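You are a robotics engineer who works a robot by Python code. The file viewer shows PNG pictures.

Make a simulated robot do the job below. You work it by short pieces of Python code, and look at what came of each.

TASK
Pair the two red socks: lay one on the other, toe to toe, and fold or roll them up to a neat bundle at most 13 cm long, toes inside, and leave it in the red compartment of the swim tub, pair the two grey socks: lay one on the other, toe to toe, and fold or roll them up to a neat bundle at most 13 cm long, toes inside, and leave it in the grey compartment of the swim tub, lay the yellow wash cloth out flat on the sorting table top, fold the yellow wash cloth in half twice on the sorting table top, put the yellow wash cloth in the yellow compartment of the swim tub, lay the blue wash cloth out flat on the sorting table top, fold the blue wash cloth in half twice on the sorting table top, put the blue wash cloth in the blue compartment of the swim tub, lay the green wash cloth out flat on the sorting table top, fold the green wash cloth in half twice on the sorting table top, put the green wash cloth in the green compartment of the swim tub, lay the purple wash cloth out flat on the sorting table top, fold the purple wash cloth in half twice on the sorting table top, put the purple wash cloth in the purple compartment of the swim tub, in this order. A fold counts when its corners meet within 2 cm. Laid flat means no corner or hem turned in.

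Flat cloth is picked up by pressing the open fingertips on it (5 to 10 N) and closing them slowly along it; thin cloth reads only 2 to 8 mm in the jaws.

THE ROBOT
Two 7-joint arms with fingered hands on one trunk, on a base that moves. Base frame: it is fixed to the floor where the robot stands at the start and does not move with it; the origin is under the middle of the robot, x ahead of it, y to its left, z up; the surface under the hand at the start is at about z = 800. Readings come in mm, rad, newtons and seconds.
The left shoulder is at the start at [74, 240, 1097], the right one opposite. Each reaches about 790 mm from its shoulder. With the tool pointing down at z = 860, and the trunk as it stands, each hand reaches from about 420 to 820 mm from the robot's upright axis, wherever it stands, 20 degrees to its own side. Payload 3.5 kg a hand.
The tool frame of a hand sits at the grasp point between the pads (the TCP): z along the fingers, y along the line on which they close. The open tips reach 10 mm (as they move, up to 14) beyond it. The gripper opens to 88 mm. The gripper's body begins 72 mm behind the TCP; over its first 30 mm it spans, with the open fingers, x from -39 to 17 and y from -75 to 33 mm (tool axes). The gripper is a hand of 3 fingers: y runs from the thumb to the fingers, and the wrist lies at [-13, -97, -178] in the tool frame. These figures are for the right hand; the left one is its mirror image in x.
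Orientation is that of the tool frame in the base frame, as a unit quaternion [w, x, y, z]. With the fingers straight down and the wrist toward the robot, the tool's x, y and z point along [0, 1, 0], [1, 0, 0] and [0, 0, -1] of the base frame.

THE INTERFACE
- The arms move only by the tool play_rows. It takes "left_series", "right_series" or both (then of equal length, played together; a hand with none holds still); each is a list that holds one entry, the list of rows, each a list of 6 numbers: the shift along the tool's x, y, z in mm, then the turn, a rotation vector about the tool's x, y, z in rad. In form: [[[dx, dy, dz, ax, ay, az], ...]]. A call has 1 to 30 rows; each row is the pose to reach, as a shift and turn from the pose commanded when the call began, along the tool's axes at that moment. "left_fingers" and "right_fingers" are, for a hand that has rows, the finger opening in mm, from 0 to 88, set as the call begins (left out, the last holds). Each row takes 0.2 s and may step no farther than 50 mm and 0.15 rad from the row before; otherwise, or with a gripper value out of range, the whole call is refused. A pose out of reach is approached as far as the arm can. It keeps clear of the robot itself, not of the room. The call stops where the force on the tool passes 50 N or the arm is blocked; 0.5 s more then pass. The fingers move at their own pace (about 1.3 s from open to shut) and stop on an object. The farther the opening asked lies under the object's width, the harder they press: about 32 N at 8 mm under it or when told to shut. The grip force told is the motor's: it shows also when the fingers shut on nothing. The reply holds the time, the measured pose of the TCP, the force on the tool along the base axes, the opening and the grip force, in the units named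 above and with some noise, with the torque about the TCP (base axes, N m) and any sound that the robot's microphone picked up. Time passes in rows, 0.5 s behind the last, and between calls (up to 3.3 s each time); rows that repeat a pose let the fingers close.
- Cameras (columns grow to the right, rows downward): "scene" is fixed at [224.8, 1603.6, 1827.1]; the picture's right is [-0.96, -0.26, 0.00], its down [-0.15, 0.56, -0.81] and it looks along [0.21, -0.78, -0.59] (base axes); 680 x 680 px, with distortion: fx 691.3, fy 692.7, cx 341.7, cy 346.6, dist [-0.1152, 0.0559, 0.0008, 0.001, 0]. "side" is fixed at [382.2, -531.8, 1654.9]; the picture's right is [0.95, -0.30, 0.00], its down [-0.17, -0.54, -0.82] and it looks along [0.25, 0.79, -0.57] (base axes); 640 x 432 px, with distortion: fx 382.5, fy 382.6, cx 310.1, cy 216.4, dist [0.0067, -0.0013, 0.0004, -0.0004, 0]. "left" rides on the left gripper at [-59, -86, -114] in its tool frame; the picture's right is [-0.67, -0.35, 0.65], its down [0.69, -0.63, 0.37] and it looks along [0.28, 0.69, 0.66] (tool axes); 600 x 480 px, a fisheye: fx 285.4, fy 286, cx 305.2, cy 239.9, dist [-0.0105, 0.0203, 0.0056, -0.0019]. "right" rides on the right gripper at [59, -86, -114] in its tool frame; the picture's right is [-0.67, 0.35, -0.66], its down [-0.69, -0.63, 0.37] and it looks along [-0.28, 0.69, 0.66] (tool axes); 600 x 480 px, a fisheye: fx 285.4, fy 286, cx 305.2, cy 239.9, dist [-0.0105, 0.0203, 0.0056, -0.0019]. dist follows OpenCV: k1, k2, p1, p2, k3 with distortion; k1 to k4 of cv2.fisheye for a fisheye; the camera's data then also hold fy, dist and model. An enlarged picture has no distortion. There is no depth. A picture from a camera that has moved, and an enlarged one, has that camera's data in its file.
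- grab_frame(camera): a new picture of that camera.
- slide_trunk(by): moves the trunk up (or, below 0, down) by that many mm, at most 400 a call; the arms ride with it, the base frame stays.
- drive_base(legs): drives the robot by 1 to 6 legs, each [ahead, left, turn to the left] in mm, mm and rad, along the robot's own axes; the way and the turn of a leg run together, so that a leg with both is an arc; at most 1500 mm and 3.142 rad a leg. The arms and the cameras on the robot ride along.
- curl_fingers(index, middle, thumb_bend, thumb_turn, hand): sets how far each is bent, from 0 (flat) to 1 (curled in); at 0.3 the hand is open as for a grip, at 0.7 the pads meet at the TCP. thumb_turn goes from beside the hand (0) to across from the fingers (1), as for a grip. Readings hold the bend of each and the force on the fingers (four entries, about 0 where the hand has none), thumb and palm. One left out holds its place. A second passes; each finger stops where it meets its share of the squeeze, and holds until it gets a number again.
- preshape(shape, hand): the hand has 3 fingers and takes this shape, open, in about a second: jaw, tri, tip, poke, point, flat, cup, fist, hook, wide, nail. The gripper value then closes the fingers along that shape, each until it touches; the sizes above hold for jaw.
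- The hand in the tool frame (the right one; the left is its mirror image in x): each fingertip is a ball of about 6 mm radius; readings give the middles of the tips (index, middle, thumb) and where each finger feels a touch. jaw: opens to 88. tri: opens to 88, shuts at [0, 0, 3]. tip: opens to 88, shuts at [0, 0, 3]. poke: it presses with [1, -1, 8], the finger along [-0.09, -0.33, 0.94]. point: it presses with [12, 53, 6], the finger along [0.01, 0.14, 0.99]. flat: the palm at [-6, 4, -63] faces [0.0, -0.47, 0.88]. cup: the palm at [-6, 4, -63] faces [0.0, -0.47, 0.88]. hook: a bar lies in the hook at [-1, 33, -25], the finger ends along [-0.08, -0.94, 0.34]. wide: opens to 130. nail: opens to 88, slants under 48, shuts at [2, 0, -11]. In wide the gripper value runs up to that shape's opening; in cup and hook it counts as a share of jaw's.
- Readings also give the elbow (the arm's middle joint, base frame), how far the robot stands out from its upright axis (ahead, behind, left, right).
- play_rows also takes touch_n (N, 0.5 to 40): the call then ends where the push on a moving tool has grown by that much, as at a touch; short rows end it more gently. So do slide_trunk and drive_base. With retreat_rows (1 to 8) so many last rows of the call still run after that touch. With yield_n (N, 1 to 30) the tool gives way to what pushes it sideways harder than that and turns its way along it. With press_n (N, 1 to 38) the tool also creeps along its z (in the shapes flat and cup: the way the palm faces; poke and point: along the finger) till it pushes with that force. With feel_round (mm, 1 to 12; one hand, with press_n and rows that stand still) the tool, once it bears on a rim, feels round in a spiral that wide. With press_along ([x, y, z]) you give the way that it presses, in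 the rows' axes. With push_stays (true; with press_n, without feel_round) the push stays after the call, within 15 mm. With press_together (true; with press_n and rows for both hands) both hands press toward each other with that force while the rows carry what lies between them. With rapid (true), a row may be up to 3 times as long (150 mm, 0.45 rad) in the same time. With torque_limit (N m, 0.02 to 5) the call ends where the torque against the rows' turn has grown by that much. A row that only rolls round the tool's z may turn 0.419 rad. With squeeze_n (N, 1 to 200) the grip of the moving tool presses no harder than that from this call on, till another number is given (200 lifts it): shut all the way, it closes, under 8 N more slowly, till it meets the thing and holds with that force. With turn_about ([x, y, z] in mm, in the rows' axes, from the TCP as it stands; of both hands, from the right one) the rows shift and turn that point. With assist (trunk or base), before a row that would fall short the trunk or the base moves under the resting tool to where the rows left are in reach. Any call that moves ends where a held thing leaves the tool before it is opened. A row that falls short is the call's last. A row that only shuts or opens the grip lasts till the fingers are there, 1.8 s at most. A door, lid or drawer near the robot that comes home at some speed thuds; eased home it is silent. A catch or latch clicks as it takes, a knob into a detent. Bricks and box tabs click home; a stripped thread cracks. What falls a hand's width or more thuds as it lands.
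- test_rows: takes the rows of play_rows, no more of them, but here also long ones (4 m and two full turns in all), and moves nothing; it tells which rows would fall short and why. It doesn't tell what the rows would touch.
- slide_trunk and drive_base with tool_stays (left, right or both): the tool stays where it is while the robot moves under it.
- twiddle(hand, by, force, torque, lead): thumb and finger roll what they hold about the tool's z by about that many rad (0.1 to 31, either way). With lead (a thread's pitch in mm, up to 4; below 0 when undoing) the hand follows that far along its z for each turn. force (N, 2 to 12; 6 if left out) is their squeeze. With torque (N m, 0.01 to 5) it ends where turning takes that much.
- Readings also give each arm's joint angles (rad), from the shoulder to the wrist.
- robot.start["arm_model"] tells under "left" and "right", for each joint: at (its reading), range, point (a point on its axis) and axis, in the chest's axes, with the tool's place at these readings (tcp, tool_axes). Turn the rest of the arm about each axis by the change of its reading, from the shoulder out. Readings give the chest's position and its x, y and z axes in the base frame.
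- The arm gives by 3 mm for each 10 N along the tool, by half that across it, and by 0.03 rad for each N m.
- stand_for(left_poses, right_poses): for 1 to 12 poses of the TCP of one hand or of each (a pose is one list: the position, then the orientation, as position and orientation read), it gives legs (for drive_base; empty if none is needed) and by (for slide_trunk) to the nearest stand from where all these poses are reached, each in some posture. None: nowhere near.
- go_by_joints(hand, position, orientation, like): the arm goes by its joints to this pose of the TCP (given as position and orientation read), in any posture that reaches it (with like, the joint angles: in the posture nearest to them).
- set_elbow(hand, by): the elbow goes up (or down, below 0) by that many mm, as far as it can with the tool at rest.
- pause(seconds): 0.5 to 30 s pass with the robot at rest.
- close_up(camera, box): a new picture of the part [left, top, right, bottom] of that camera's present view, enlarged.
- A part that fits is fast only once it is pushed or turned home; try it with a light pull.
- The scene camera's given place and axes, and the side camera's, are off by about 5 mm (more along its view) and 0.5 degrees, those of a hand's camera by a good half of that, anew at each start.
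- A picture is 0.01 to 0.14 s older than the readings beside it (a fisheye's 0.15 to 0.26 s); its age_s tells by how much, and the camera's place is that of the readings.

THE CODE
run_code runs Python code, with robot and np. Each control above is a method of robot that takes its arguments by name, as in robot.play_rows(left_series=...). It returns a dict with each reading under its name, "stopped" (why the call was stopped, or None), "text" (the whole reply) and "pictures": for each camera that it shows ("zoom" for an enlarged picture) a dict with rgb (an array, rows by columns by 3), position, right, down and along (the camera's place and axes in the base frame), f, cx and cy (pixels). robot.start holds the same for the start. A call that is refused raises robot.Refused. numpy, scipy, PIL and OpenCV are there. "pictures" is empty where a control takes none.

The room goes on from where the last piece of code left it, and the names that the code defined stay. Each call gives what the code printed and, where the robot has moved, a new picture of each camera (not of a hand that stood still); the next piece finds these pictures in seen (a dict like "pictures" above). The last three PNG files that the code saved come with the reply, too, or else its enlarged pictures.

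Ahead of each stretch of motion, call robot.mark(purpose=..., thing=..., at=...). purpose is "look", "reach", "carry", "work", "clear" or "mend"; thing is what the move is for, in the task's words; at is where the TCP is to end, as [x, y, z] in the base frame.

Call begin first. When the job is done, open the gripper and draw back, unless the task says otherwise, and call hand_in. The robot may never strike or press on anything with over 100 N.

Request:
begin()

```text
The code runs in /workdir/runs/start0.
time_s: 0.0
left_position: [347.8, 407.1, 1315.4]
left_orientation: [0.0, 0.707, 0.707, 0.0]
left_ft_force: [-0.8, 0.8, -1.0]
left_moment: [-0.05, 0.03, 0.02]
left_opening: 87.6
left_finger_force: 0.0
left_shape: jaw
left_bend: [0.3, 0.3, 0.3, 0.97]
left_finger forces: [0.0, 0.1, 0.0, 0.0, 0.0, 0.1]
left_fingertips: [[-5.2, 49.3, 1.8], [9.5, 50.0, 3.5], [-0.4, -50.0, 1.0]]
left_joint angles: [0.346, 2.082, 0.84, 1.494, 2.84, -2.379, 1.269]
left_elbow: [97.9, 491.7, 1264.6]
right_position: [402.6, 51.6, 1347.9]
right_orientation: [0.0, 0.707, 0.707, -0.001]
right_ft_force: [-0.5, -0.3, -0.2]
right_moment: [0.01, 0.0, -0.02]
right_opening: 87.4
right_finger_force: 0.0
right_shape: jaw
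right_bend: [0.3, 0.3, 0.3, 0.97]
right_finger forces: [0.0, 0.0, 0.0, 0.0, 0.1, 0.0]
right_fingertips: [[5.0, 48.9, 1.9], [-9.2, 49.6, 2.7], [0.2, -49.3, 0.9]]
right_joint angles: [2.859, 0.613, -1.567, 1.143, -1.84, 2.101, -2.728]
right_elbow: [216.2, -205.2, 1402.1]
trunk travel left (down, up): [-184.0, 271.0]
robot x, y, heading: [-1.0, 1.2, -0.0]
stands out: [466.0, 230.0, 562.0, 287.0]
chest position: [31.8, 2.2, 1103.6]
chest axes: [[0.9808, -0.0003, -0.1952], [0.0, 1.0, -0.0017], [0.1952, 0.0017, 0.9808]]
at 0 s; pictures: scene, right, left, side
```

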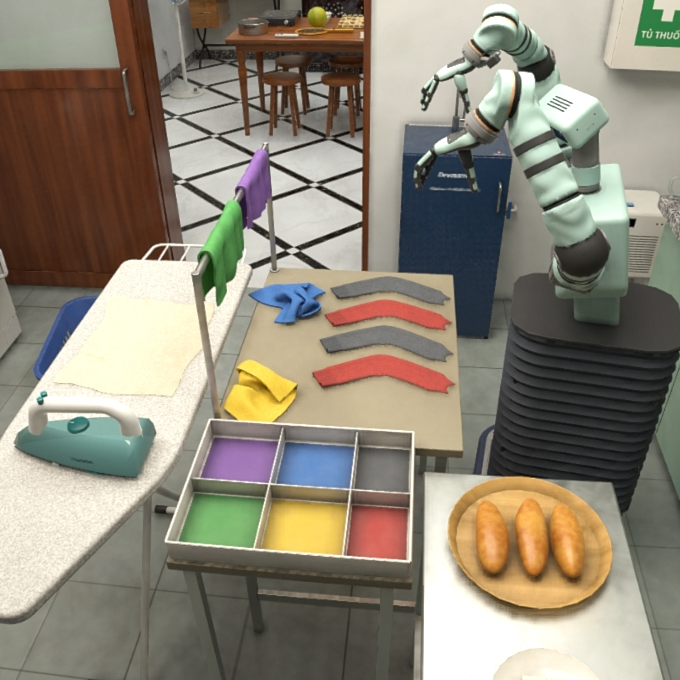

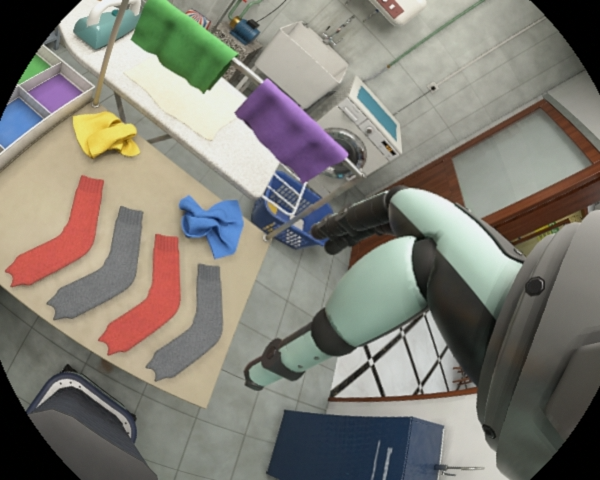

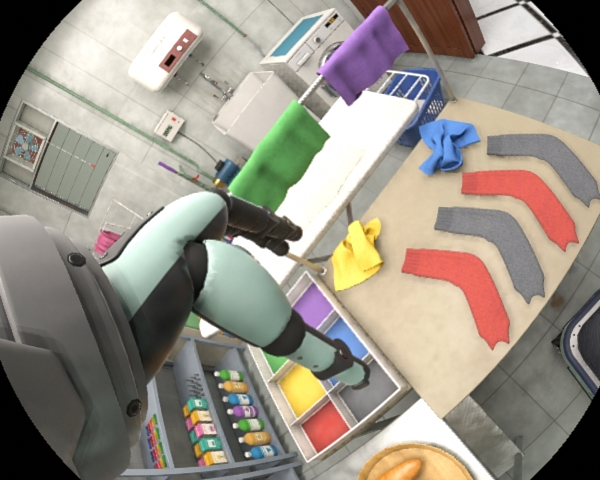

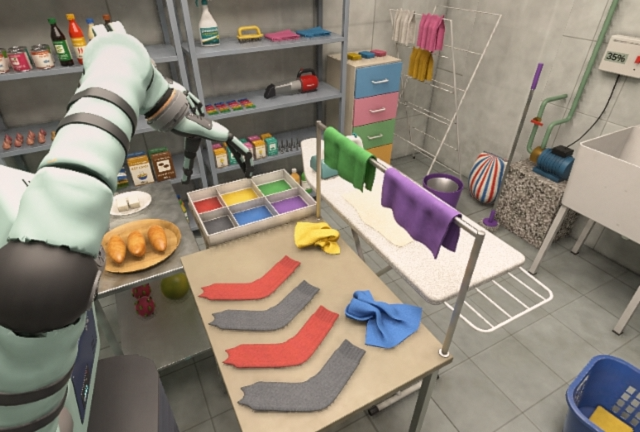

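```python
import json, pprint
s=robot.start
print(s.keys())
for k,v in s.items():
    if k not in('pictures','text'): print(k, v)
for k,p in s['pictures'].items():
    print(k,{a:(b if a!='rgb' else b.shape) for a,b in p.items()})
print([m for m in dir(robot) if not m.startswith('_')])
```

```text
dict_keys(['stopped', 'text', 'time_s', 'left_position', 'left_orientation', 'left_ft_force', 'left_moment', 'left_opening', 'left_finger_force', 'left_shape', 'left_bend', 'left_finger forces', 'left_fingertips', 'left_joint angles', 'left_elbow', 'right_position', 'right_orientation', 'right_ft_force', 'right_moment', 'right_opening', 'right_finger_force', 'right_shape', 'right_bend', 'right_finger forces', 'right_fingertips', 'right_joint angles', 'right_elbow', 'trunk travel left (down, up)', 'robot x, y, heading', 'stands out', 'chest position', 'chest axes', 'pictures', 'arm_model'])
stopped None
time_s 0.0
left_position [347.8, 407.1, 1315.4]
left_orientation [0.0, 0.707, 0.707, 0.0]
left_ft_force [-0.8, 0.8, -1.0]
left_moment [-0.05, 0.03, 0.02]
left_opening 87.6
left_finger_force 0.0
left_shape jaw
left_bend [0.3, 0.3, 0.3, 0.97]
left_finger forces [0.0, 0.1, 0.0, 0.0, 0.0, 0.1]
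left_fingertips [[-5.2, 49.3, 1.8], [9.5, 50.0, 3.5], [-0.4, -50.0, 1.0]]
left_joint angles [0.346, 2.082, 0.84, 1.494, 2.84, -2.379, 1.269]
left_elbow [97.9, 491.7, 1264.6]
right_position [402.6, 51.6, 1347.9]
right_orientation [0.0, 0.707, 0.707, -0.001]
right_ft_force [-0.5, -0.3, -0.2]
right_moment [0.01, 0.0, -0.02]
right_opening 87.4
right_finger_force 0.0
right_shape jaw
right_bend [0.3, 0.3, 0.3, 0.97]
right_finger forces [0.0, 0.0, 0.0, 0.0, 0.1, 0.0]
right_fingertips [[5.0, 48.9, 1.9], [-9.2, 49.6, 2.7], [0.2, -49.3, 0.9]]
right_joint angles [2.859, 0.613, -1.567, 1.143, -1.84, 2.101, -2.728]
right_elbow [216.2, -205.2, 1402.1]
trunk travel left (down, up) [-184.0, 271.0]
robot x, y, heading [-1.0, 1.2, -0.0]
stands out [466.0, 230.0, 562.0, 287.0]
chest position [31.8, 2.2, 1103.6]
chest axes [[0.9808, -0.0003, -0.1952], [0.0, 1.0, -0.0017], [0.1952, 0.0017, 0.9808]]
arm_model {'left': {'at': [0.3454, 2.08218, 0.8395, 1.49348, 2.84017, -2.37958, 1.26868], 'range': [[-1.15192, 2.96706], [-0.40143, 2.56563], [-2.56563, 2.56563], [0.03491, 2.51327], [-2.86234, 2.86234], [-2.86234, 2.86234], [-3.00197, 3.00197]], 'point': [[37.2, 171.2, 1.1], [43.9, 238.2, 2.4], [37.3, 317.2, 45.6], [33.1, 489.5, 170.4], [64.3, 483.6, 260.9], [136.9, 415.4, 427.8], [178.0, 415.5, 391.3]], 'axis': [[0.001, -0.9548, -0.2971], [0.9402, -0.1003, 0.3255], [0.0725, -0.8749, -0.4789], [0.9221, 0.2418, -0.3022], [-0.3734, 0.3508, -0.8588], [-0.9231, -0.2571, -0.2861], [-0.7473, -0.0019, 0.6645]], 'slides': [False, False, False, False, False, False, False], 'tcp': [266.9, 403.1, 272.5], 'tool_axes': [[-0.0002, 1.0, 0.0026], [0.9804, -0.0003, 0.1969], [0.1969, 0.0026, -0.9804]]}, 'right': {'at': [2.85815, 0.61226, -1.56713, 1.14232, -1.83905, 2.1005, -2.72865], 'range': [[-1.15192, 2.96706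], [-0.40143, 2.56563], [-2.56563, 2.56563], [0.03491, 2.51327], [-2.86234, 2.86234], [-2.86234, 2.86234], [-3.00197, 3.00197]], 'point': [[37.3, -174.9, 0.5], [42.8, -230.8, 37.7], [66.6, -233.0, 124.8], [124.6, -209.5, 328.2], [147.4, -140.2, 390.4], [183.2, 34.0, 468.9], [224.3, 34.2, 432.3]], 'axis': [[-0.0004, -0.9558, 0.2939], [0.9607, -0.0819, -0.2651], [0.2639, -0.025, 0.9642], [-0.9611, 0.0782, 0.2651], [0.1842, 0.8962, 0.4037], [0.1407, 0.795, -0.5901], [0.7461, 0.0029, -0.6658]], 'slides': [False, False, False, False, False, False, False], 'tcp': [312.9, 47.3, 313.4], 'tool_axes': [[-0.0014, 1.0, 0.0028], [0.9808, 0.0008, 0.1952], [0.1952, 0.003, -0.9808]]}}
scene {'position': array([ 224.8, 1603.6, 1827.1]), 'right': array([-0.9645, -0.2642,  0.    ]), 'down': array([-0.1547,  0.5647, -0.8107]), 'along': array([ 0.2142, -0.7819, -0.5855]), 'f': 691.3, 'cx': 341.7, 'cy': 346.6, 'fy': 692.7, 'dist': array([-0.1152,  0.0559,  0.0008,  0.001 ,  0.    ]), 'model': 'radial', 'age_s': 0.057, 'rgb': (680, 680, 3)}
right {'position': array([ 317.3,  110.3, 1462.2]), 'right': array([ 0.3501, -0.6698,  0.6548]), 'down': array([-0.6305, -0.6856, -0.3641]), 'along': array([ 0.6928, -0.2853, -0.6623]), 'f': 285.4, 'cx': 305.2, 'cy': 239.9, 'fy': 286.0, 'dist': array([-0.0105,  0.0203,  0.0056, -0.0019]), 'model': 'fisheye', 'age_s': 0.185, 'rgb': (480, 600, 3)}
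left {'position': array([ 263.5,  351.5, 1429.1]), 'right': array([-0.3494, -0.6705, -0.6545]), 'down': array([-0.6297,  0.6854, -0.3659]), 'along': array([ 0.6938,  0.2843, -0.6616]), 'f': 285.4, 'cx': 305.2, 'cy': 239.9, 'fy': 286.0, 'dist': array([-0.0105,  0.0203,  0.0056, -0.0019]), 'model': 'fisheye', 'age_s': 0.186, 'rgb': (480, 600, 3)}
side {'position': array([ 382.2, -531.8, 1654.9]), 'right': array([ 0.9535, -0.3013,  0.    ]), 'down': array([-0.1709, -0.5408, -0.8236]), 'along': array([ 0.2481,  0.7853, -0.5672]), 'f': 382.5, 'cx': 310.1, 'cy': 216.4, 'fy': 382.6, 'dist': array([ 0.0067, -0.0013,  0.0004, -0.0004,  0.    ]), 'model': 'radial', 'age_s': 0.092, 'rgb': (432, 640, 3)}
['Refused', 'start']
at 0 s; pictures: none, as the robot has not moved
```

```python
import cv2, numpy as np
from PIL import Image
from scipy.spatial.transform import Rotation as Rot
np.set_printoptions(precision=1, suppress=True, linewidth=160)
def rays(p, uv):
    uv=np.array(uv,float).reshape(-1,1,2)
    K=np.array([[p['f'],0,p['cx']],[0,p.get('fy',p['f']),p['cy']],[0,0,1.]])
    if p.get('model')=='fisheye':
        n=cv2.fisheye.undistortPoints(uv,K,np.array(p['dist'],float)).reshape(-1,2)
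    elif p.get('dist') is not None:
        n=cv2.undistortPointsIter(uv,K,np.array(p['dist'],float),None,None,(3,50,1e-9)).reshape(-1,2)
    else:
        n=(uv.reshape(-1,2)-[p['cx'],p['cy']])/[K[0,0],K[1,1]]
    d=n[:,:1]*np.array(p['right'])+n[:,1:]*np.array(p['down'])+np.array(p['along'])
    return d/np.linalg.norm(d,axis=1,keepdims=True)
def onz(p,uv,z=800):
    d=rays(p,uv); o=np.array(p['position'])
    r=o+d*((z-o[2])/d[:,2:])
    return r[0] if np.ndim(uv)==1 else r
def proj(p,X):
    X=np.array(X,float); one=X.ndim==1; X=X.reshape(-1,3)-np.array(p['position'])
    M=np.array([p['right'],p['down'],p['along']]); c=X@np.linalg.inv(M)
    fy=p.get('fy',p['f'])
    if p.get('model')=='fisheye':
        r=np.hypot(c[:,0],c[:,1]); th=np.arctan2(r,c[:,2]); k=p['dist']
        td=th*(1+k[0]*th**2+k[1]*th**4+k[2]*th**6+k[3]*th**8)
        td=np.where(th>1.5,50,td)
        n=c[:,:2]*(td/np.maximum(r,1e-9))[:,None]
    else:
        n=c[:,:2]/c[:,2:]
        if p.get('dist') is not None:
            k1,k2,p1,p2,k3=p['dist']; x,y=n.T; r2=x*x+y*y; g=1+k1*r2+k2*r2**2+k3*r2**3
            n=np.stack([x*g+2*p1*x*y+p2*(r2+2*x*x), y*g+p1*(r2+2*y*y)+2*p2*x*y],1)
    uv=n*[p['f'],fy]+[p['cx'],p['cy']]
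    return uv[0] if one else uv
def tri(*obs):
    A=np.zeros((3,3));b=np.zeros(3);L=[]
    for p,uv in obs:
        d=rays(p,uv)[0];o=np.array(p['position']);M=np.eye(3)-np.outer(d,d);A+=M;b+=M@o;L.append((M,o))
    X=np.linalg.solve(A,b)
    return X,[round(float(np.linalg.norm(M@(X-o))),1) for M,o in L]
def save(a,name): Image.fromarray(np.ascontiguousarray(a)).save(name)
def zoom(cam,box):
    return robot.close_up(camera=cam,box=[int(b) for b in box])['pictures']['zoom']
z1=zoom('scene',[200,240,480,470]); z2=zoom('side',[170,200,470,432]); z3=zoom('side',[290,100,510,290])
for z in (z1,z2,z3): print({a:(b if a!='rgb' else b.shape) for a,b in z.items()})
```

```text
{'position': array([ 224.8, 1603.6, 1827.1]), 'right': array([-1. , -0.3,  0. ]), 'down': array([-0.2,  0.6, -0.8]), 'along': array([ 0.2, -0.8, -0.6]), 'f': 1665.5, 'cx': 344.2, 'cy': 319.5, 'age_s': 0.057, 'rgb': (680, 680, 3)}
{'position': array([ 382.2, -531.8, 1654.9]), 'right': array([ 1. , -0.3,  0. ]), 'down': array([-0.2, -0.5, -0.8]), 'along': array([ 0.2,  0.8, -0.6]), 'f': 719.4, 'cx': 301.2, 'cy': 30.8, 'age_s': 0.092, 'rgb': (435, 640, 3)}
{'position': array([ 382.2, -531.8, 1654.9]), 'right': array([ 1. , -0.3,  0. ]), 'down': array([-0.2, -0.5, -0.8]), 'along': array([ 0.2,  0.8, -0.6]), 'f': 876.6, 'cx': 114.1, 'cy': 266.5, 'age_s': 0.092, 'rgb': (435, 640, 3)}
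at 0 s; pictures: 002_zoom.png, 003_zoom.png, 004_zoom.png
```

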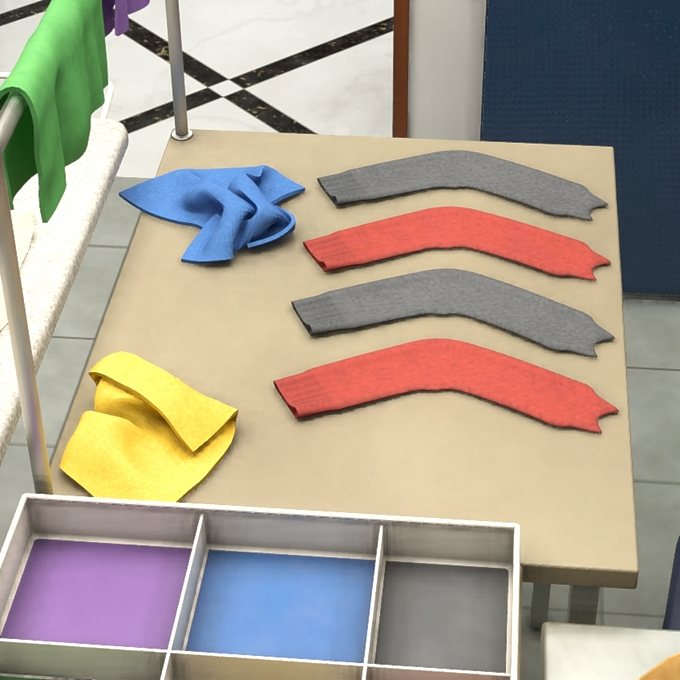

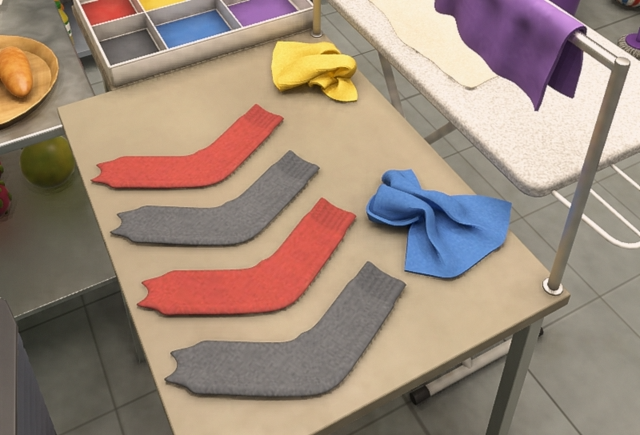

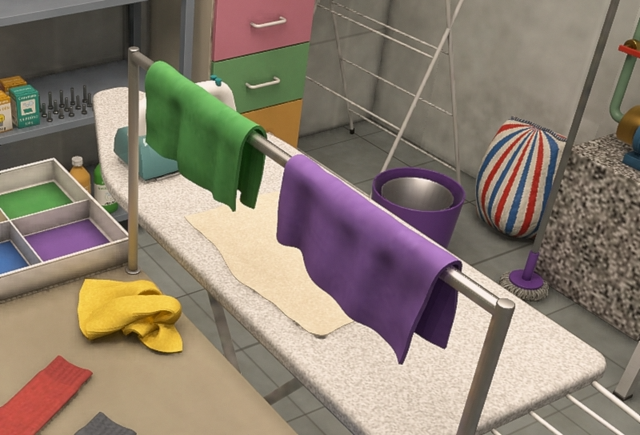

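```python
np.set_printoptions(precision=2, suppress=True, linewidth=160)
def top(p,xr=(280,920),yr=(-120,620),z=800,s=1.3,grid=50,marks=None):
    # image: up = +x, left = +y
    W=int((yr[1]-yr[0])*s);H=int((xr[1]-xr[0])*s)
    ys=yr[1]-(np.arange(W)+.5)/s; xs=xr[1]-(np.arange(H)+.5)/s
    YY,XX=np.meshgrid(ys,xs)
    uv=proj(p,np.stack([XX.ravel(),YY.ravel(),np.full(XX.size,z)],1)).astype(np.float32)
    im=cv2.remap(np.ascontiguousarray(p['rgb']),uv[:,0].reshape(H,W),uv[:,1].reshape(H,W),cv2.INTER_CUBIC)
    if grid:
        ov=im.copy()
        for x in range(int(np.ceil(xr[0]/grid))*grid,int(xr[1])+1,grid):
            v=int((xr[1]-x)*s); cv2.line(ov,(0,v),(W,v),(0,0,0),1)
        for y in range(int(np.ceil(yr[0]/grid))*grid,int(yr[1])+1,grid):
            u=int((yr[1]-y)*s); cv2.line(ov,(u,0),(u,H),(0,0,0),1)
        im=cv2.addWeighted(im,.72,ov,.28,0)
        for x in range(int(np.ceil(xr[0]/grid))*grid,int(xr[1])+1,grid):
            v=int((xr[1]-x)*s); cv2.putText(im,str(x),(2,v-2),0,.4,(255,255,255),2); cv2.putText(im,str(x),(2,v-2),0,.4,(0,0,0),1)
        for y in range(int(np.ceil(yr[0]/grid))*grid,int(yr[1])+1,grid):
            u=int((yr[1]-y)*s); cv2.putText(im,str(y),(u+2,12),0,.4,(255,255,255),2); cv2.putText(im,str(y),(u+2,12),0,.4,(0,0,0),1)
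    if marks is not None:
        for m in marks: cv2.circle(im,(int((yr[1]-m[1])*s),int((xr[1]-m[0])*s)),3,(0,255,255),-1)
    return im
P0=robot.start['pictures']
save(top(z1,xr=(250,950),yr=(-200,600)),'a.png'); save(top(z2,xr=(250,950),yr=(-200,600)),'b.png'); save(top(P0['left'],xr=(250,950),yr=(-200,600)),'c.png')
print('table corners')
print(tri((z1,(637,571)),(z2,(59,107))))
print(tri((z1,(182,134)),(z2,(552,287))))
print(tri((z1,(618,411)),(z2,(91,180))))
print(tri((z1,(274,381)),(z2,(283,118))), tri((z1,(297,418)),(z2,(256,104))))
print(tri((z1,(318,180)),(z2,(406,281))))
print('rail',tri((P0['scene'],(266,146)),(z3,(505,305))),tri((P0['scene'],(196,274)),(z3,(134,50))))
```

```text
table corners
(array([260.07, 537.67, 811.04]), [4.8, 4.8])
(array([885.45, -59.53, 821.57]), [0.0, 0.0])
(array([303.86, 331.42, 817.76]), [3.5, 3.5])
(array([634.27, 376.83, 820.91]), [2.0, 2.0]) (array([597.36, 426.09, 821.42]), [3.4, 3.4])
(array([697.22,   5.05, 825.34]), [3.1, 3.1])
rail (array([ 887.16,  -56.34, 1197.75]), [0.3, 0.3]) (array([ 773.68,  613.91, 1197.54]), [0.5, 0.5])
at 0 s; pictures: a.png, b.png, c.png
```

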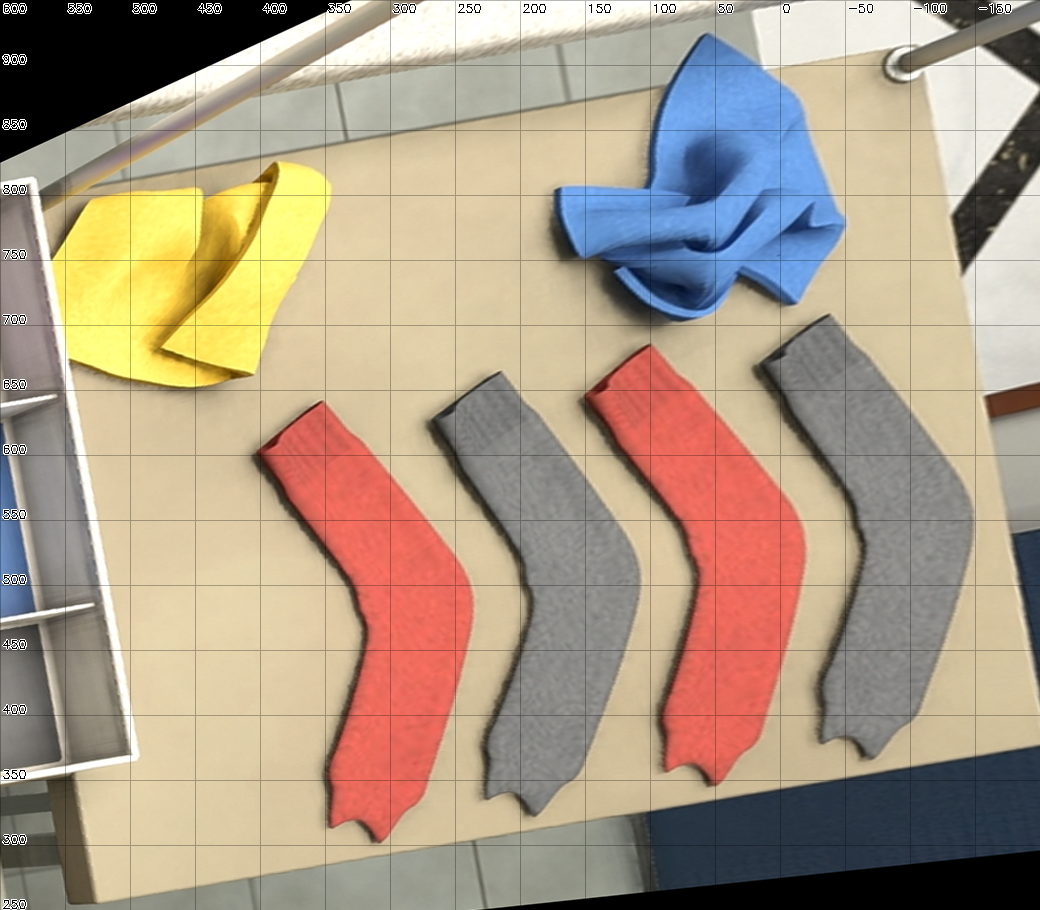

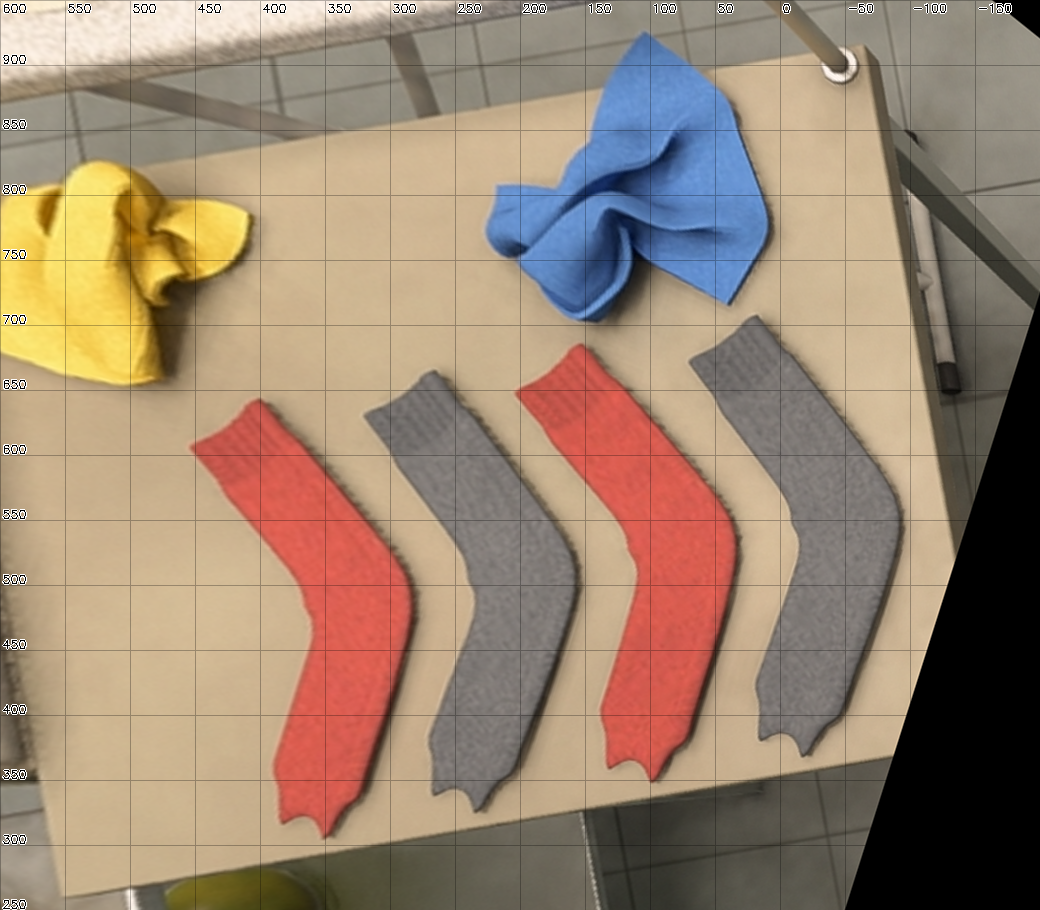

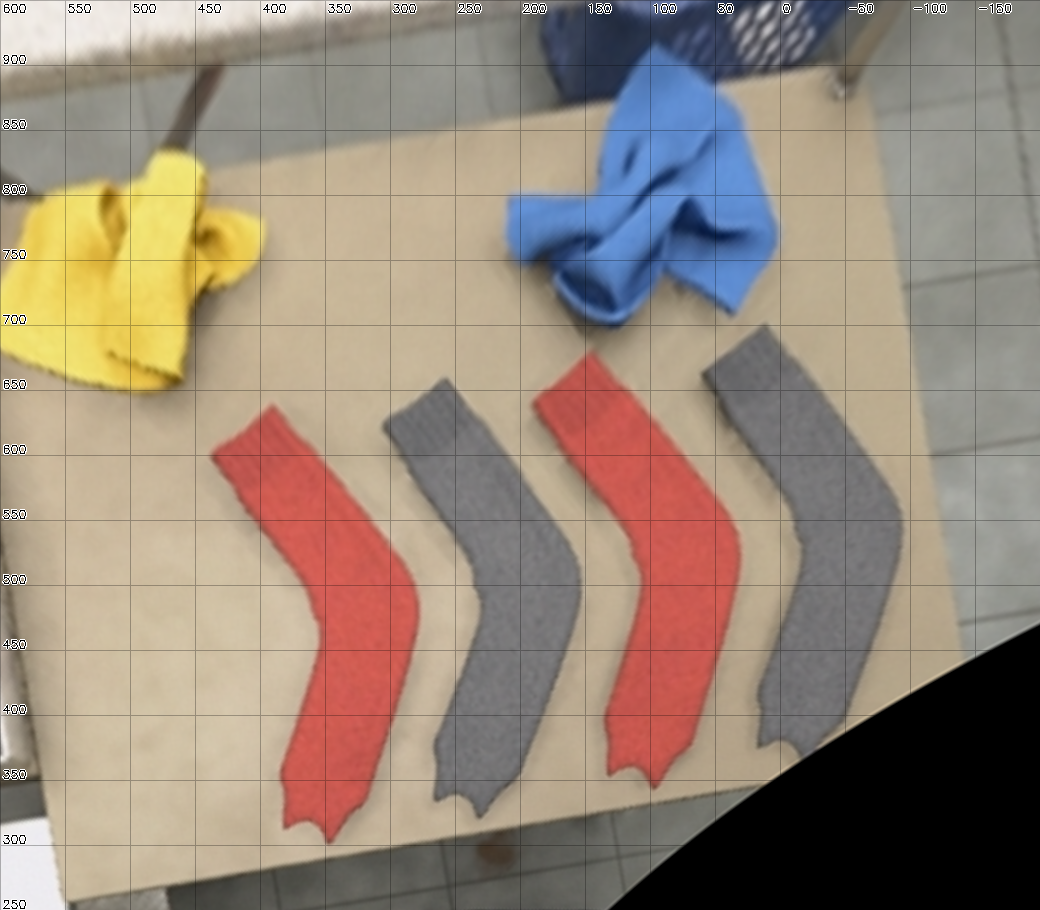

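```python
zr=zoom('right',[0,90,300,420]); zl=zoom('left',[320,90,600,420]); zt=zoom('scene',[150,390,430,590])
for z in (zr,zl,zt): print({a:(b if a!='rgb' else b.shape) for a,b in z.items()})
```

```text
{'position': array([ 317.3,  110.3, 1462.2]), 'right': array([ 0.35, -0.67,  0.65]), 'down': array([-0.63, -0.69, -0.36]), 'along': array([ 0.69, -0.29, -0.66]), 'f': 139.9, 'cx': 299.8, 'cy': 299.8, 'age_s': 0.185, 'rgb': (600, 600, 3)}
{'position': array([ 263.5,  351.5, 1429.1]), 'right': array([-0.35, -0.67, -0.65]), 'down': array([-0.63,  0.69, -0.37]), 'along': array([ 0.69,  0.28, -0.66]), 'f': 139.9, 'cx': 299.8, 'cy': 299.8, 'age_s': 0.186, 'rgb': (600, 600, 3)}
{'position': array([ 224.8, 1603.6, 1827.1]), 'right': array([-0.96, -0.26,  0.  ]), 'down': array([-0.15,  0.56, -0.81]), 'along': array([ 0.21, -0.78, -0.59]), 'f': 1646.0, 'cx': 466.7, 'cy': -7.2, 'age_s': 0.057, 'rgb': (680, 680, 3)}
at 0 s; pictures: 005_zoom.png, 006_zoom.png, 007_zoom.png
```

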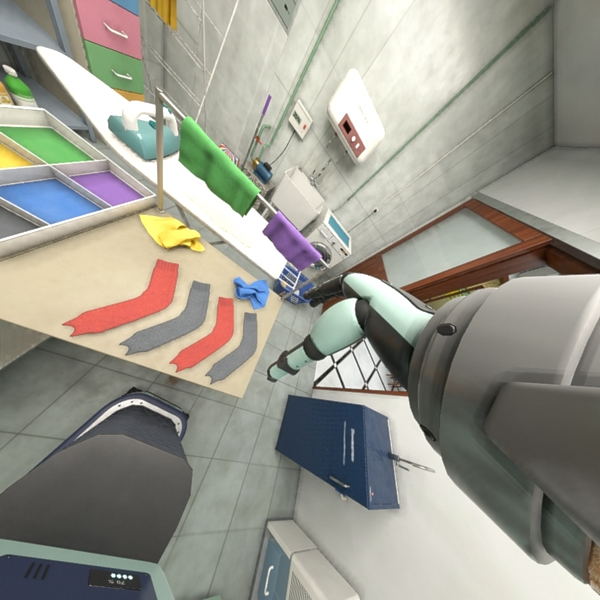

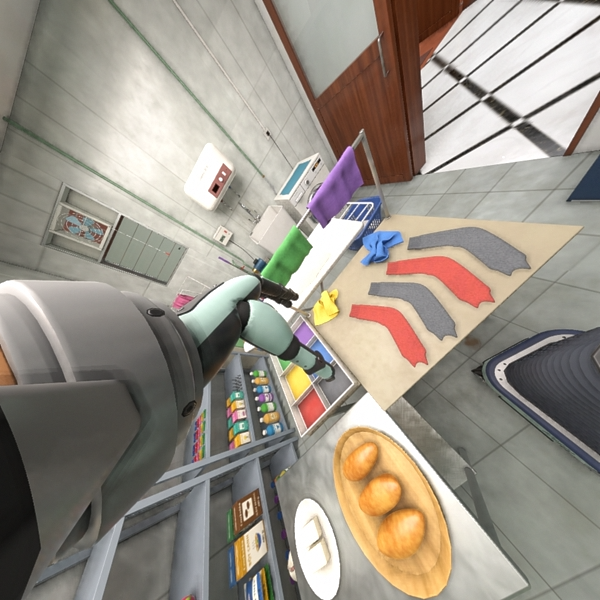

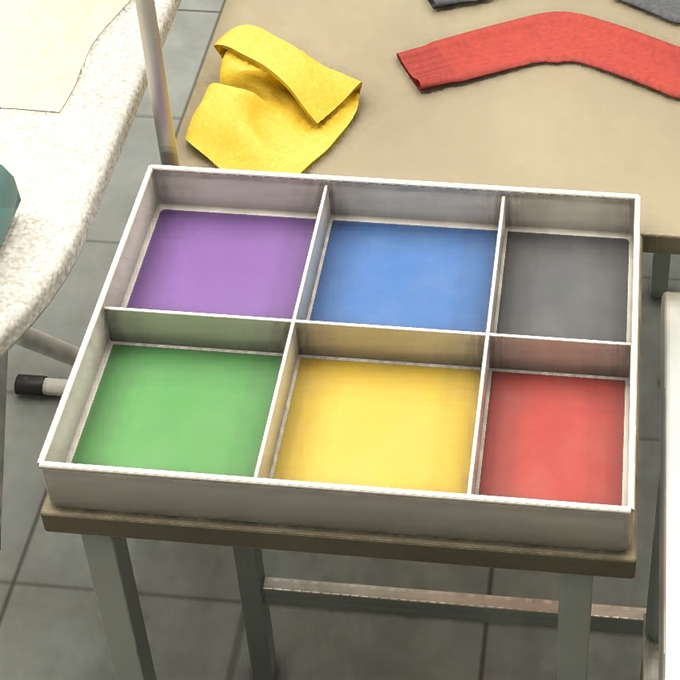

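```python
from scipy.optimize import least_squares
from scipy import ndimage as ndi
save(top(P0['right'],xr=(250,950),yr=(-200,600)),'a.png')
def enl(p,box,s=4):
    l,t,r,b=box
    im=cv2.resize(np.ascontiguousarray(p['rgb'][t:b,l:r]),None,fx=s,fy=s,interpolation=cv2.INTER_CUBIC)
    return im
save(enl(P0['right'],(0,0,380,260),3),'b.png'); save(enl(P0['left'],(220,0,520,480),2.5),'c.png')
```

```text
at 0 s; pictures: a.png, b.png, c.png
```

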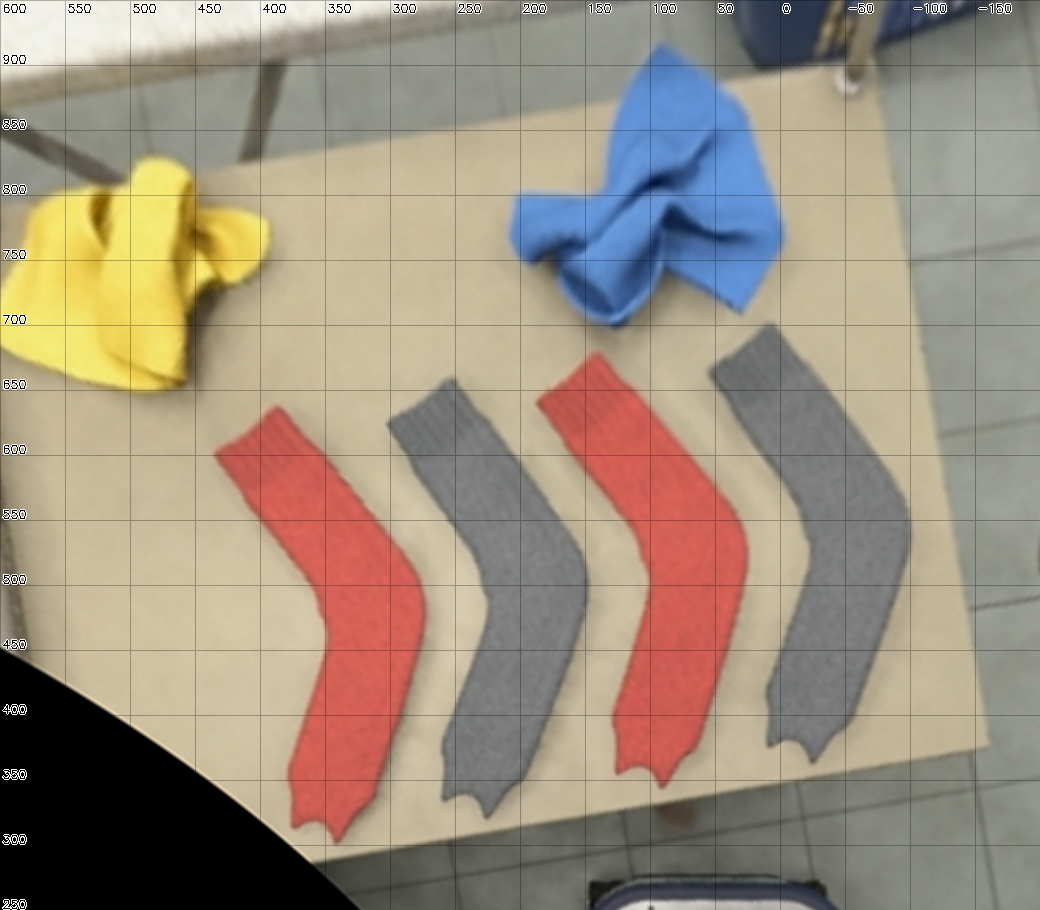

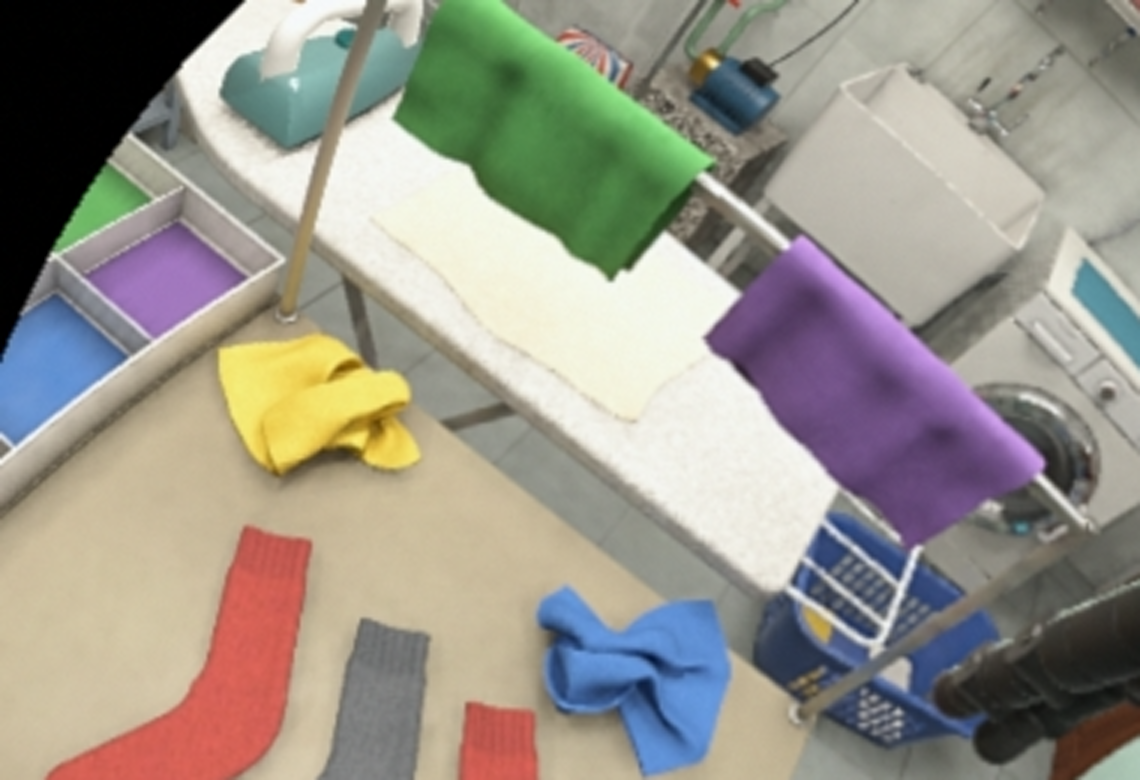

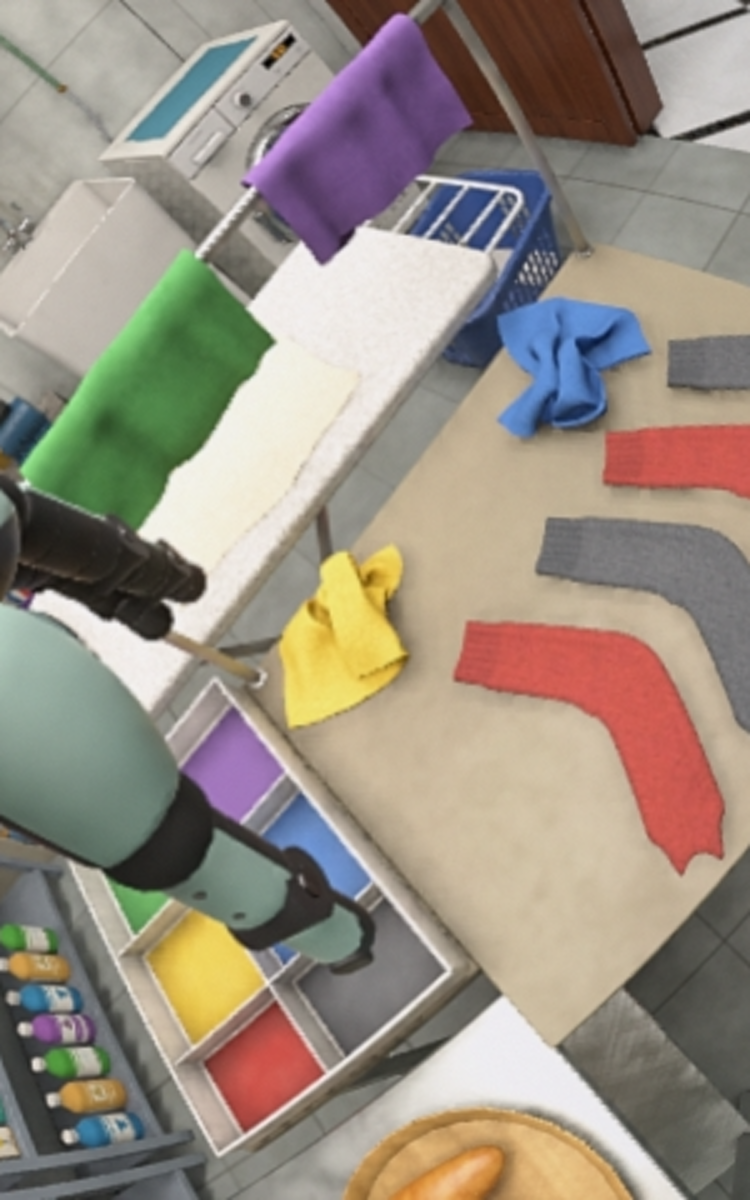

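```python
cams={'scene':P0['scene'],'side':P0['side'],'left':P0['left'],'right':P0['right']}
def tv(uv,s=1.3,x1=950,y1=600,z=800): return np.array([x1-(uv[1]+.5)/s,y1-(uv[0]+.5)/s,z])
F={'scene':[(256,452),(323,401),(330,826),(380,842),(433,417),(500,372),(485,797),(535,815),(586,396),(651,345),(665,770),(714,786),(758,363),(829,315),(820,741),(869,759)],
'side':[(190,446),(260,399),(280,822),(326,838),(364,413),(435,370),(433,793),(478,812),(515,392),(582,344),(609,767),(654,782),(689,361),(756,315),(761,739),(807,757)],
'left':[(210,455),(272,405),(285,828),(330,844),(383,425),(446,378),(435,800),(481,818),(532,404),(593,352),(609,774),(655,789),(702,373),(766,324),(758,746),None],
'right':[(214,454),(277,405),(293,828),(337,843),(387,424),(451,378),(443,800),(487,818),(536,403),(597,352),(617,773),(662,788),(709,372),(771,323),(768,746),(813,763)]}
obs=[] # (cam, pointid, pic, uv)
for c,L in F.items():
    for i,uv in enumerate(L):
        if uv: obs.append((c,i,cams[c],proj(cams[c],tv(uv))))
def er(uv,l,t,s): return ((uv[0]+.5)/s-.5+l,(uv[1]+.5)/s-.5+t)
ex=[ [('scene',z1,(637,571)),('side',z2,(59,107)),('left',cams['left'],er((556,1045),220,0,2.5))],
 [('scene',z1,(613,146)),('right',cams['right'],proj(cams['right'],tv((989,745))))],
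 [('scene',z1,(182,134)),('side',z2,(552,287)),('right',cams['right'],er((800,714),0,0,3)),('left',cams['left'],er((583,253),220,0,2.5))],
 [('side',z3,(134,271)),('right',cams['right'],er((287,316),0,0,3)),('left',cams['left'],er((257,678),220,0,2.5))],
 [('scene',zt,(150,166)),('right',cams['right'],er((284,260),0,0,3)),('left',cams['left'],er((217,678),220,0,2.5))],
 [('scene',zt,(639,195)),('side',z2,(106,69)),('left',cams['left'],er((452,969),220,0,2.5))],
 [('scene',zt,(634,509)),('left',cams['left'],er((219,1155),220,0,2.5))],
 [('scene',zt,(39,463)),('side',z3,(54,159))],
 [('scene',cams['scene'],(266,146)),('side',z3,(505,305)),('right',cams['right'],er((1090,524),0,0,3))],
 [('scene',cams['scene'],(196,274)),('side',z3,(134,50))],
]
for j,L in enumerate(ex):
    for c,p,uv in L: obs.append((c,16+j,p,np.array(uv,float)))
N=16+len(ex); cn=list(cams)
def corr(p,rv,dt):
    q=dict(p); M=np.array([p['right'],p['down'],p['along']]).T
    M2=M@Rot.from_rotvec(rv).as_matrix()
    q['right'],q['down'],q['along']=M2.T; q['position']=np.array(p['position'])+M@dt
    return q
X0=np.array([tri(*[(p,uv) for c,i,p,uv in obs if i==k])[0] for k in range(N)])
def res(v):
    C=v[:24].reshape(4,6); X=v[24:24+3*N].reshape(N,3); zs=v[-1]; r=[]
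    for c,i,p,uv in obs:
        k=cn.index(c); q=corr(p,C[k,:3],C[k,3:]); e=proj(q,X[i])-uv
        r+=list(e/(p['f']/cams[c]['f'])/(0.5 if i<16 else 0.8))
    for k,c in enumerate(cn):
        f=1 if k<2 else .6
        r+=list(C[k,:3]/(0.006*f))+list(C[k,3:]/(np.array([3.5,3.5,6])*f))
    r+=list((X[:16,2]-zs)/1.5); r+=[(X[16,2]-zs+3)/1.5,(X[17,2]-zs+3)/1.5]
    r+=list((X[20:24,2]-X[20:24,2].mean())/1.)+[(X[24,2]-X[25,2])/1.]
    return np.array(r)
v0=np.r_[np.zeros(24),X0.ravel(),818]
so=least_squares(res,v0,x_scale='jac',loss='soft_l1')
C=so.x[:24].reshape(4,6);X=so.x[24:-1].reshape(N,3)
print(np.c_[np.degrees(C[:,:3]),C[:,3:]]);print(X,so.x[-1],np.sqrt(np.mean(so.fun**2)))
CAL={c:C[k] for k,c in enumerate(cn)}
```

```text
[[-0.62 -0.    0.13 -0.96  0.13 -3.82]
 [-0.47 -0.22  0.6  -0.29 -1.06  4.63]
 [-0.07  0.19 -0.15  1.15 -1.07 -1.96]
 [-0.1  -0.23  0.01 -0.61 -0.13 -0.1 ]]
[[ 594.78  434.33  804.1 ]
 [ 632.21  385.82  804.36]
 [ 310.18  376.09  802.26]
 [ 298.12  341.36  803.35]
 [ 618.99  302.36  803.93]
 [ 653.44  253.15  803.99]
 [ 331.81  260.7   802.29]
 [ 317.85  225.93  803.48]
 [ 634.64  188.49  804.22]
 [ 672.99  141.39  804.38]
 [ 351.97  126.95  802.39]
 [ 340.28   92.15  803.15]
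 [ 658.87   57.87  803.58]
 [ 694.7     9.23  804.49]
 [ 373.18   11.4   801.98]
 [ 359.53  -23.81  802.68]
 [ 254.11  544.33  799.25]
 [ 372.85 -158.96  800.65]
 [ 885.52  -52.79  799.01]
 [ 775.39  618.73  794.44]
 [ 777.95  643.64  846.39]
 [ 355.76  569.64  846.82]
 [ 301.79  884.71  846.66]
 [ 725.    958.29  846.48]
 [ 886.9   -52.29 1184.05]
 [ 774.19  618.29 1184.2 ]] 803.3920140255236 0.5855125547099814
at 0 s; pictures: none, as the robot has not moved
```

```python
AM=robot.start['arm_model']
def rodr(a,t):
    a=np.asarray(a,float);a=a/np.linalg.norm(a);K=np.array([[0,-a[2],a[1]],[a[2],0,-a[0]],[-a[1],a[0],0]])
    return np.eye(3)+np.sin(t)*K+(1-np.cos(t))*K@K
def orth(M):
    u,s_,vt=np.linalg.svd(M);return u@vt
ARM={h:dict(at=np.array(AM[h]['at']),lo=np.array(AM[h]['range'])[:,0],hi=np.array(AM[h]['range'])[:,1],P=np.array(AM[h]['point']),A=np.array(AM[h]['axis'])/np.linalg.norm(AM[h]['axis'],axis=1,keepdims=True),tcp=np.array(AM[h]['tcp']),R=orth(np.array(AM[h]['tool_axes']).T)) for h in AM}
def fk(h,q):
    m=ARM[h];R=np.eye(3);t=np.zeros(3);Ps=[];As=[]
    for i in range(7):
        Ps.append(R@m['P'][i]+t);As.append(R@m['A'][i])
        Ri=rodr(m['A'][i],q[i]-m['at'][i]);ti=m['P'][i]-Ri@m['P'][i]
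        t=R@ti+t;R=R@Ri
    return R@m['tcp']+t,R@m['R'],np.array(Ps),np.array(As)
for h in ARM:
    p,R,Ps,As=fk(h,np.zeros(7));print(h,p);print(R.T);print(np.c_[Ps,As])
    print('joint points in tool',(Ps-p)@R)
def cal(p,c=None):
    if c is None:
        c=[k for k in('scene','side') if np.linalg.norm(np.array(p['position'])-cams[k]['position'])<1][0]
    return corr(p,CAL[c][:3],CAL[c][3:])
sc=cal(cams['scene']);sd=cal(cams['side']);lf=cal(cams['left'],'left');rt=cal(cams['right'],'right')
print('bread table',tri((sc,(424,473)),(lf,er((503,995),220,0,2.5))))
print('tub floor',tri((cal(zt),(160,209)),(rt,er((180,221),0,0,3)),(lf,er((232,709),220,0,2.5))))
for uv in [(326,186),(503,197),(105,309),(631,343),(293,321),(487,334),(255,478),(470,494)]: print(uv,onz(cal(zt),uv,845))
```

```text
left [   9.24  227.14 -786.04]
[[-0.   1.   0. ]
 [ 0.8  0.  -0.6]
 [-0.6  0.  -0.8]]
[[  37.2   171.2     1.1     0.     -0.95   -0.3 ]
 [  37.18  238.55    1.26    1.      0.      0.  ]
 [  37.33  238.69  -89.02   -0.     -0.      1.  ]
 [  66.78  238.98 -299.76    0.     -1.     -0.  ]
 [  38.05  239.14 -391.27   -0.     -0.      1.  ]
 [  38.46  239.5  -585.63   -0.     -0.87    0.5 ]
 [  38.6   239.62 -640.6    -0.     -0.      1.  ]]
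joint points in tool [[ -54.57 -450.01 -646.54]
 [  12.78 -450.04 -646.58]
 [  12.76 -395.75 -574.44]
 [  12.68 -245.74 -423.52]
 [  12.68 -213.81 -333.08]
 [  12.7   -96.86 -177.84]
 [  12.73  -63.77 -133.95]]
right [   9.39 -228.25 -786.98]
[[-0.   1.   0. ]
 [ 0.8  0.  -0.6]
 [-0.6  0.  -0.8]]
[[  37.3  -174.9     0.5    -0.     -0.96    0.29]
 [  37.32 -242.27    0.39   -1.     -0.     -0.  ]
 [  37.57 -242.06  -89.93    0.      0.     -1.  ]
 [  66.93 -241.71 -300.71    0.     -1.     -0.  ]
 [  38.26 -241.55 -392.19    0.      0.     -1.  ]
 [  38.71 -241.2  -586.58    0.     -0.87   -0.5 ]
 [  38.78 -241.12 -641.62    0.      0.     -1.  ]]
joint points in tool [[  54.62 -449.99 -646.74]
 [ -12.75 -449.99 -646.74]
 [ -12.69 -395.6  -574.62]
 [ -12.68 -245.67 -423.6 ]
 [ -12.67 -213.74 -333.2 ]
 [ -12.63  -96.76 -177.94]
 [ -12.65  -63.7  -133.95]]
bread table (array([324.21, 578.83, 742.4 ]), [1.4, 1.4])
tub floor (array([725.47, 688.53, 855.22]), [20.8, 43.3, 45.9])
(326, 186) [620.64 626.51 845.  ]
(503, 197) [468.88 599.73 845.  ]
(105, 309) [744.15 807.72 845.  ]
(631, 343) [331.99 732.92 845.  ]
(293, 321) [594.73 780.44 845.  ]
(487, 334) [442.89 753.37 845.  ]
(255, 478) [569.51 928.68 845.  ]
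(470, 494) [416.62 901.47 845.  ]
at 0 s; pictures: none, as the robot has not moved
```

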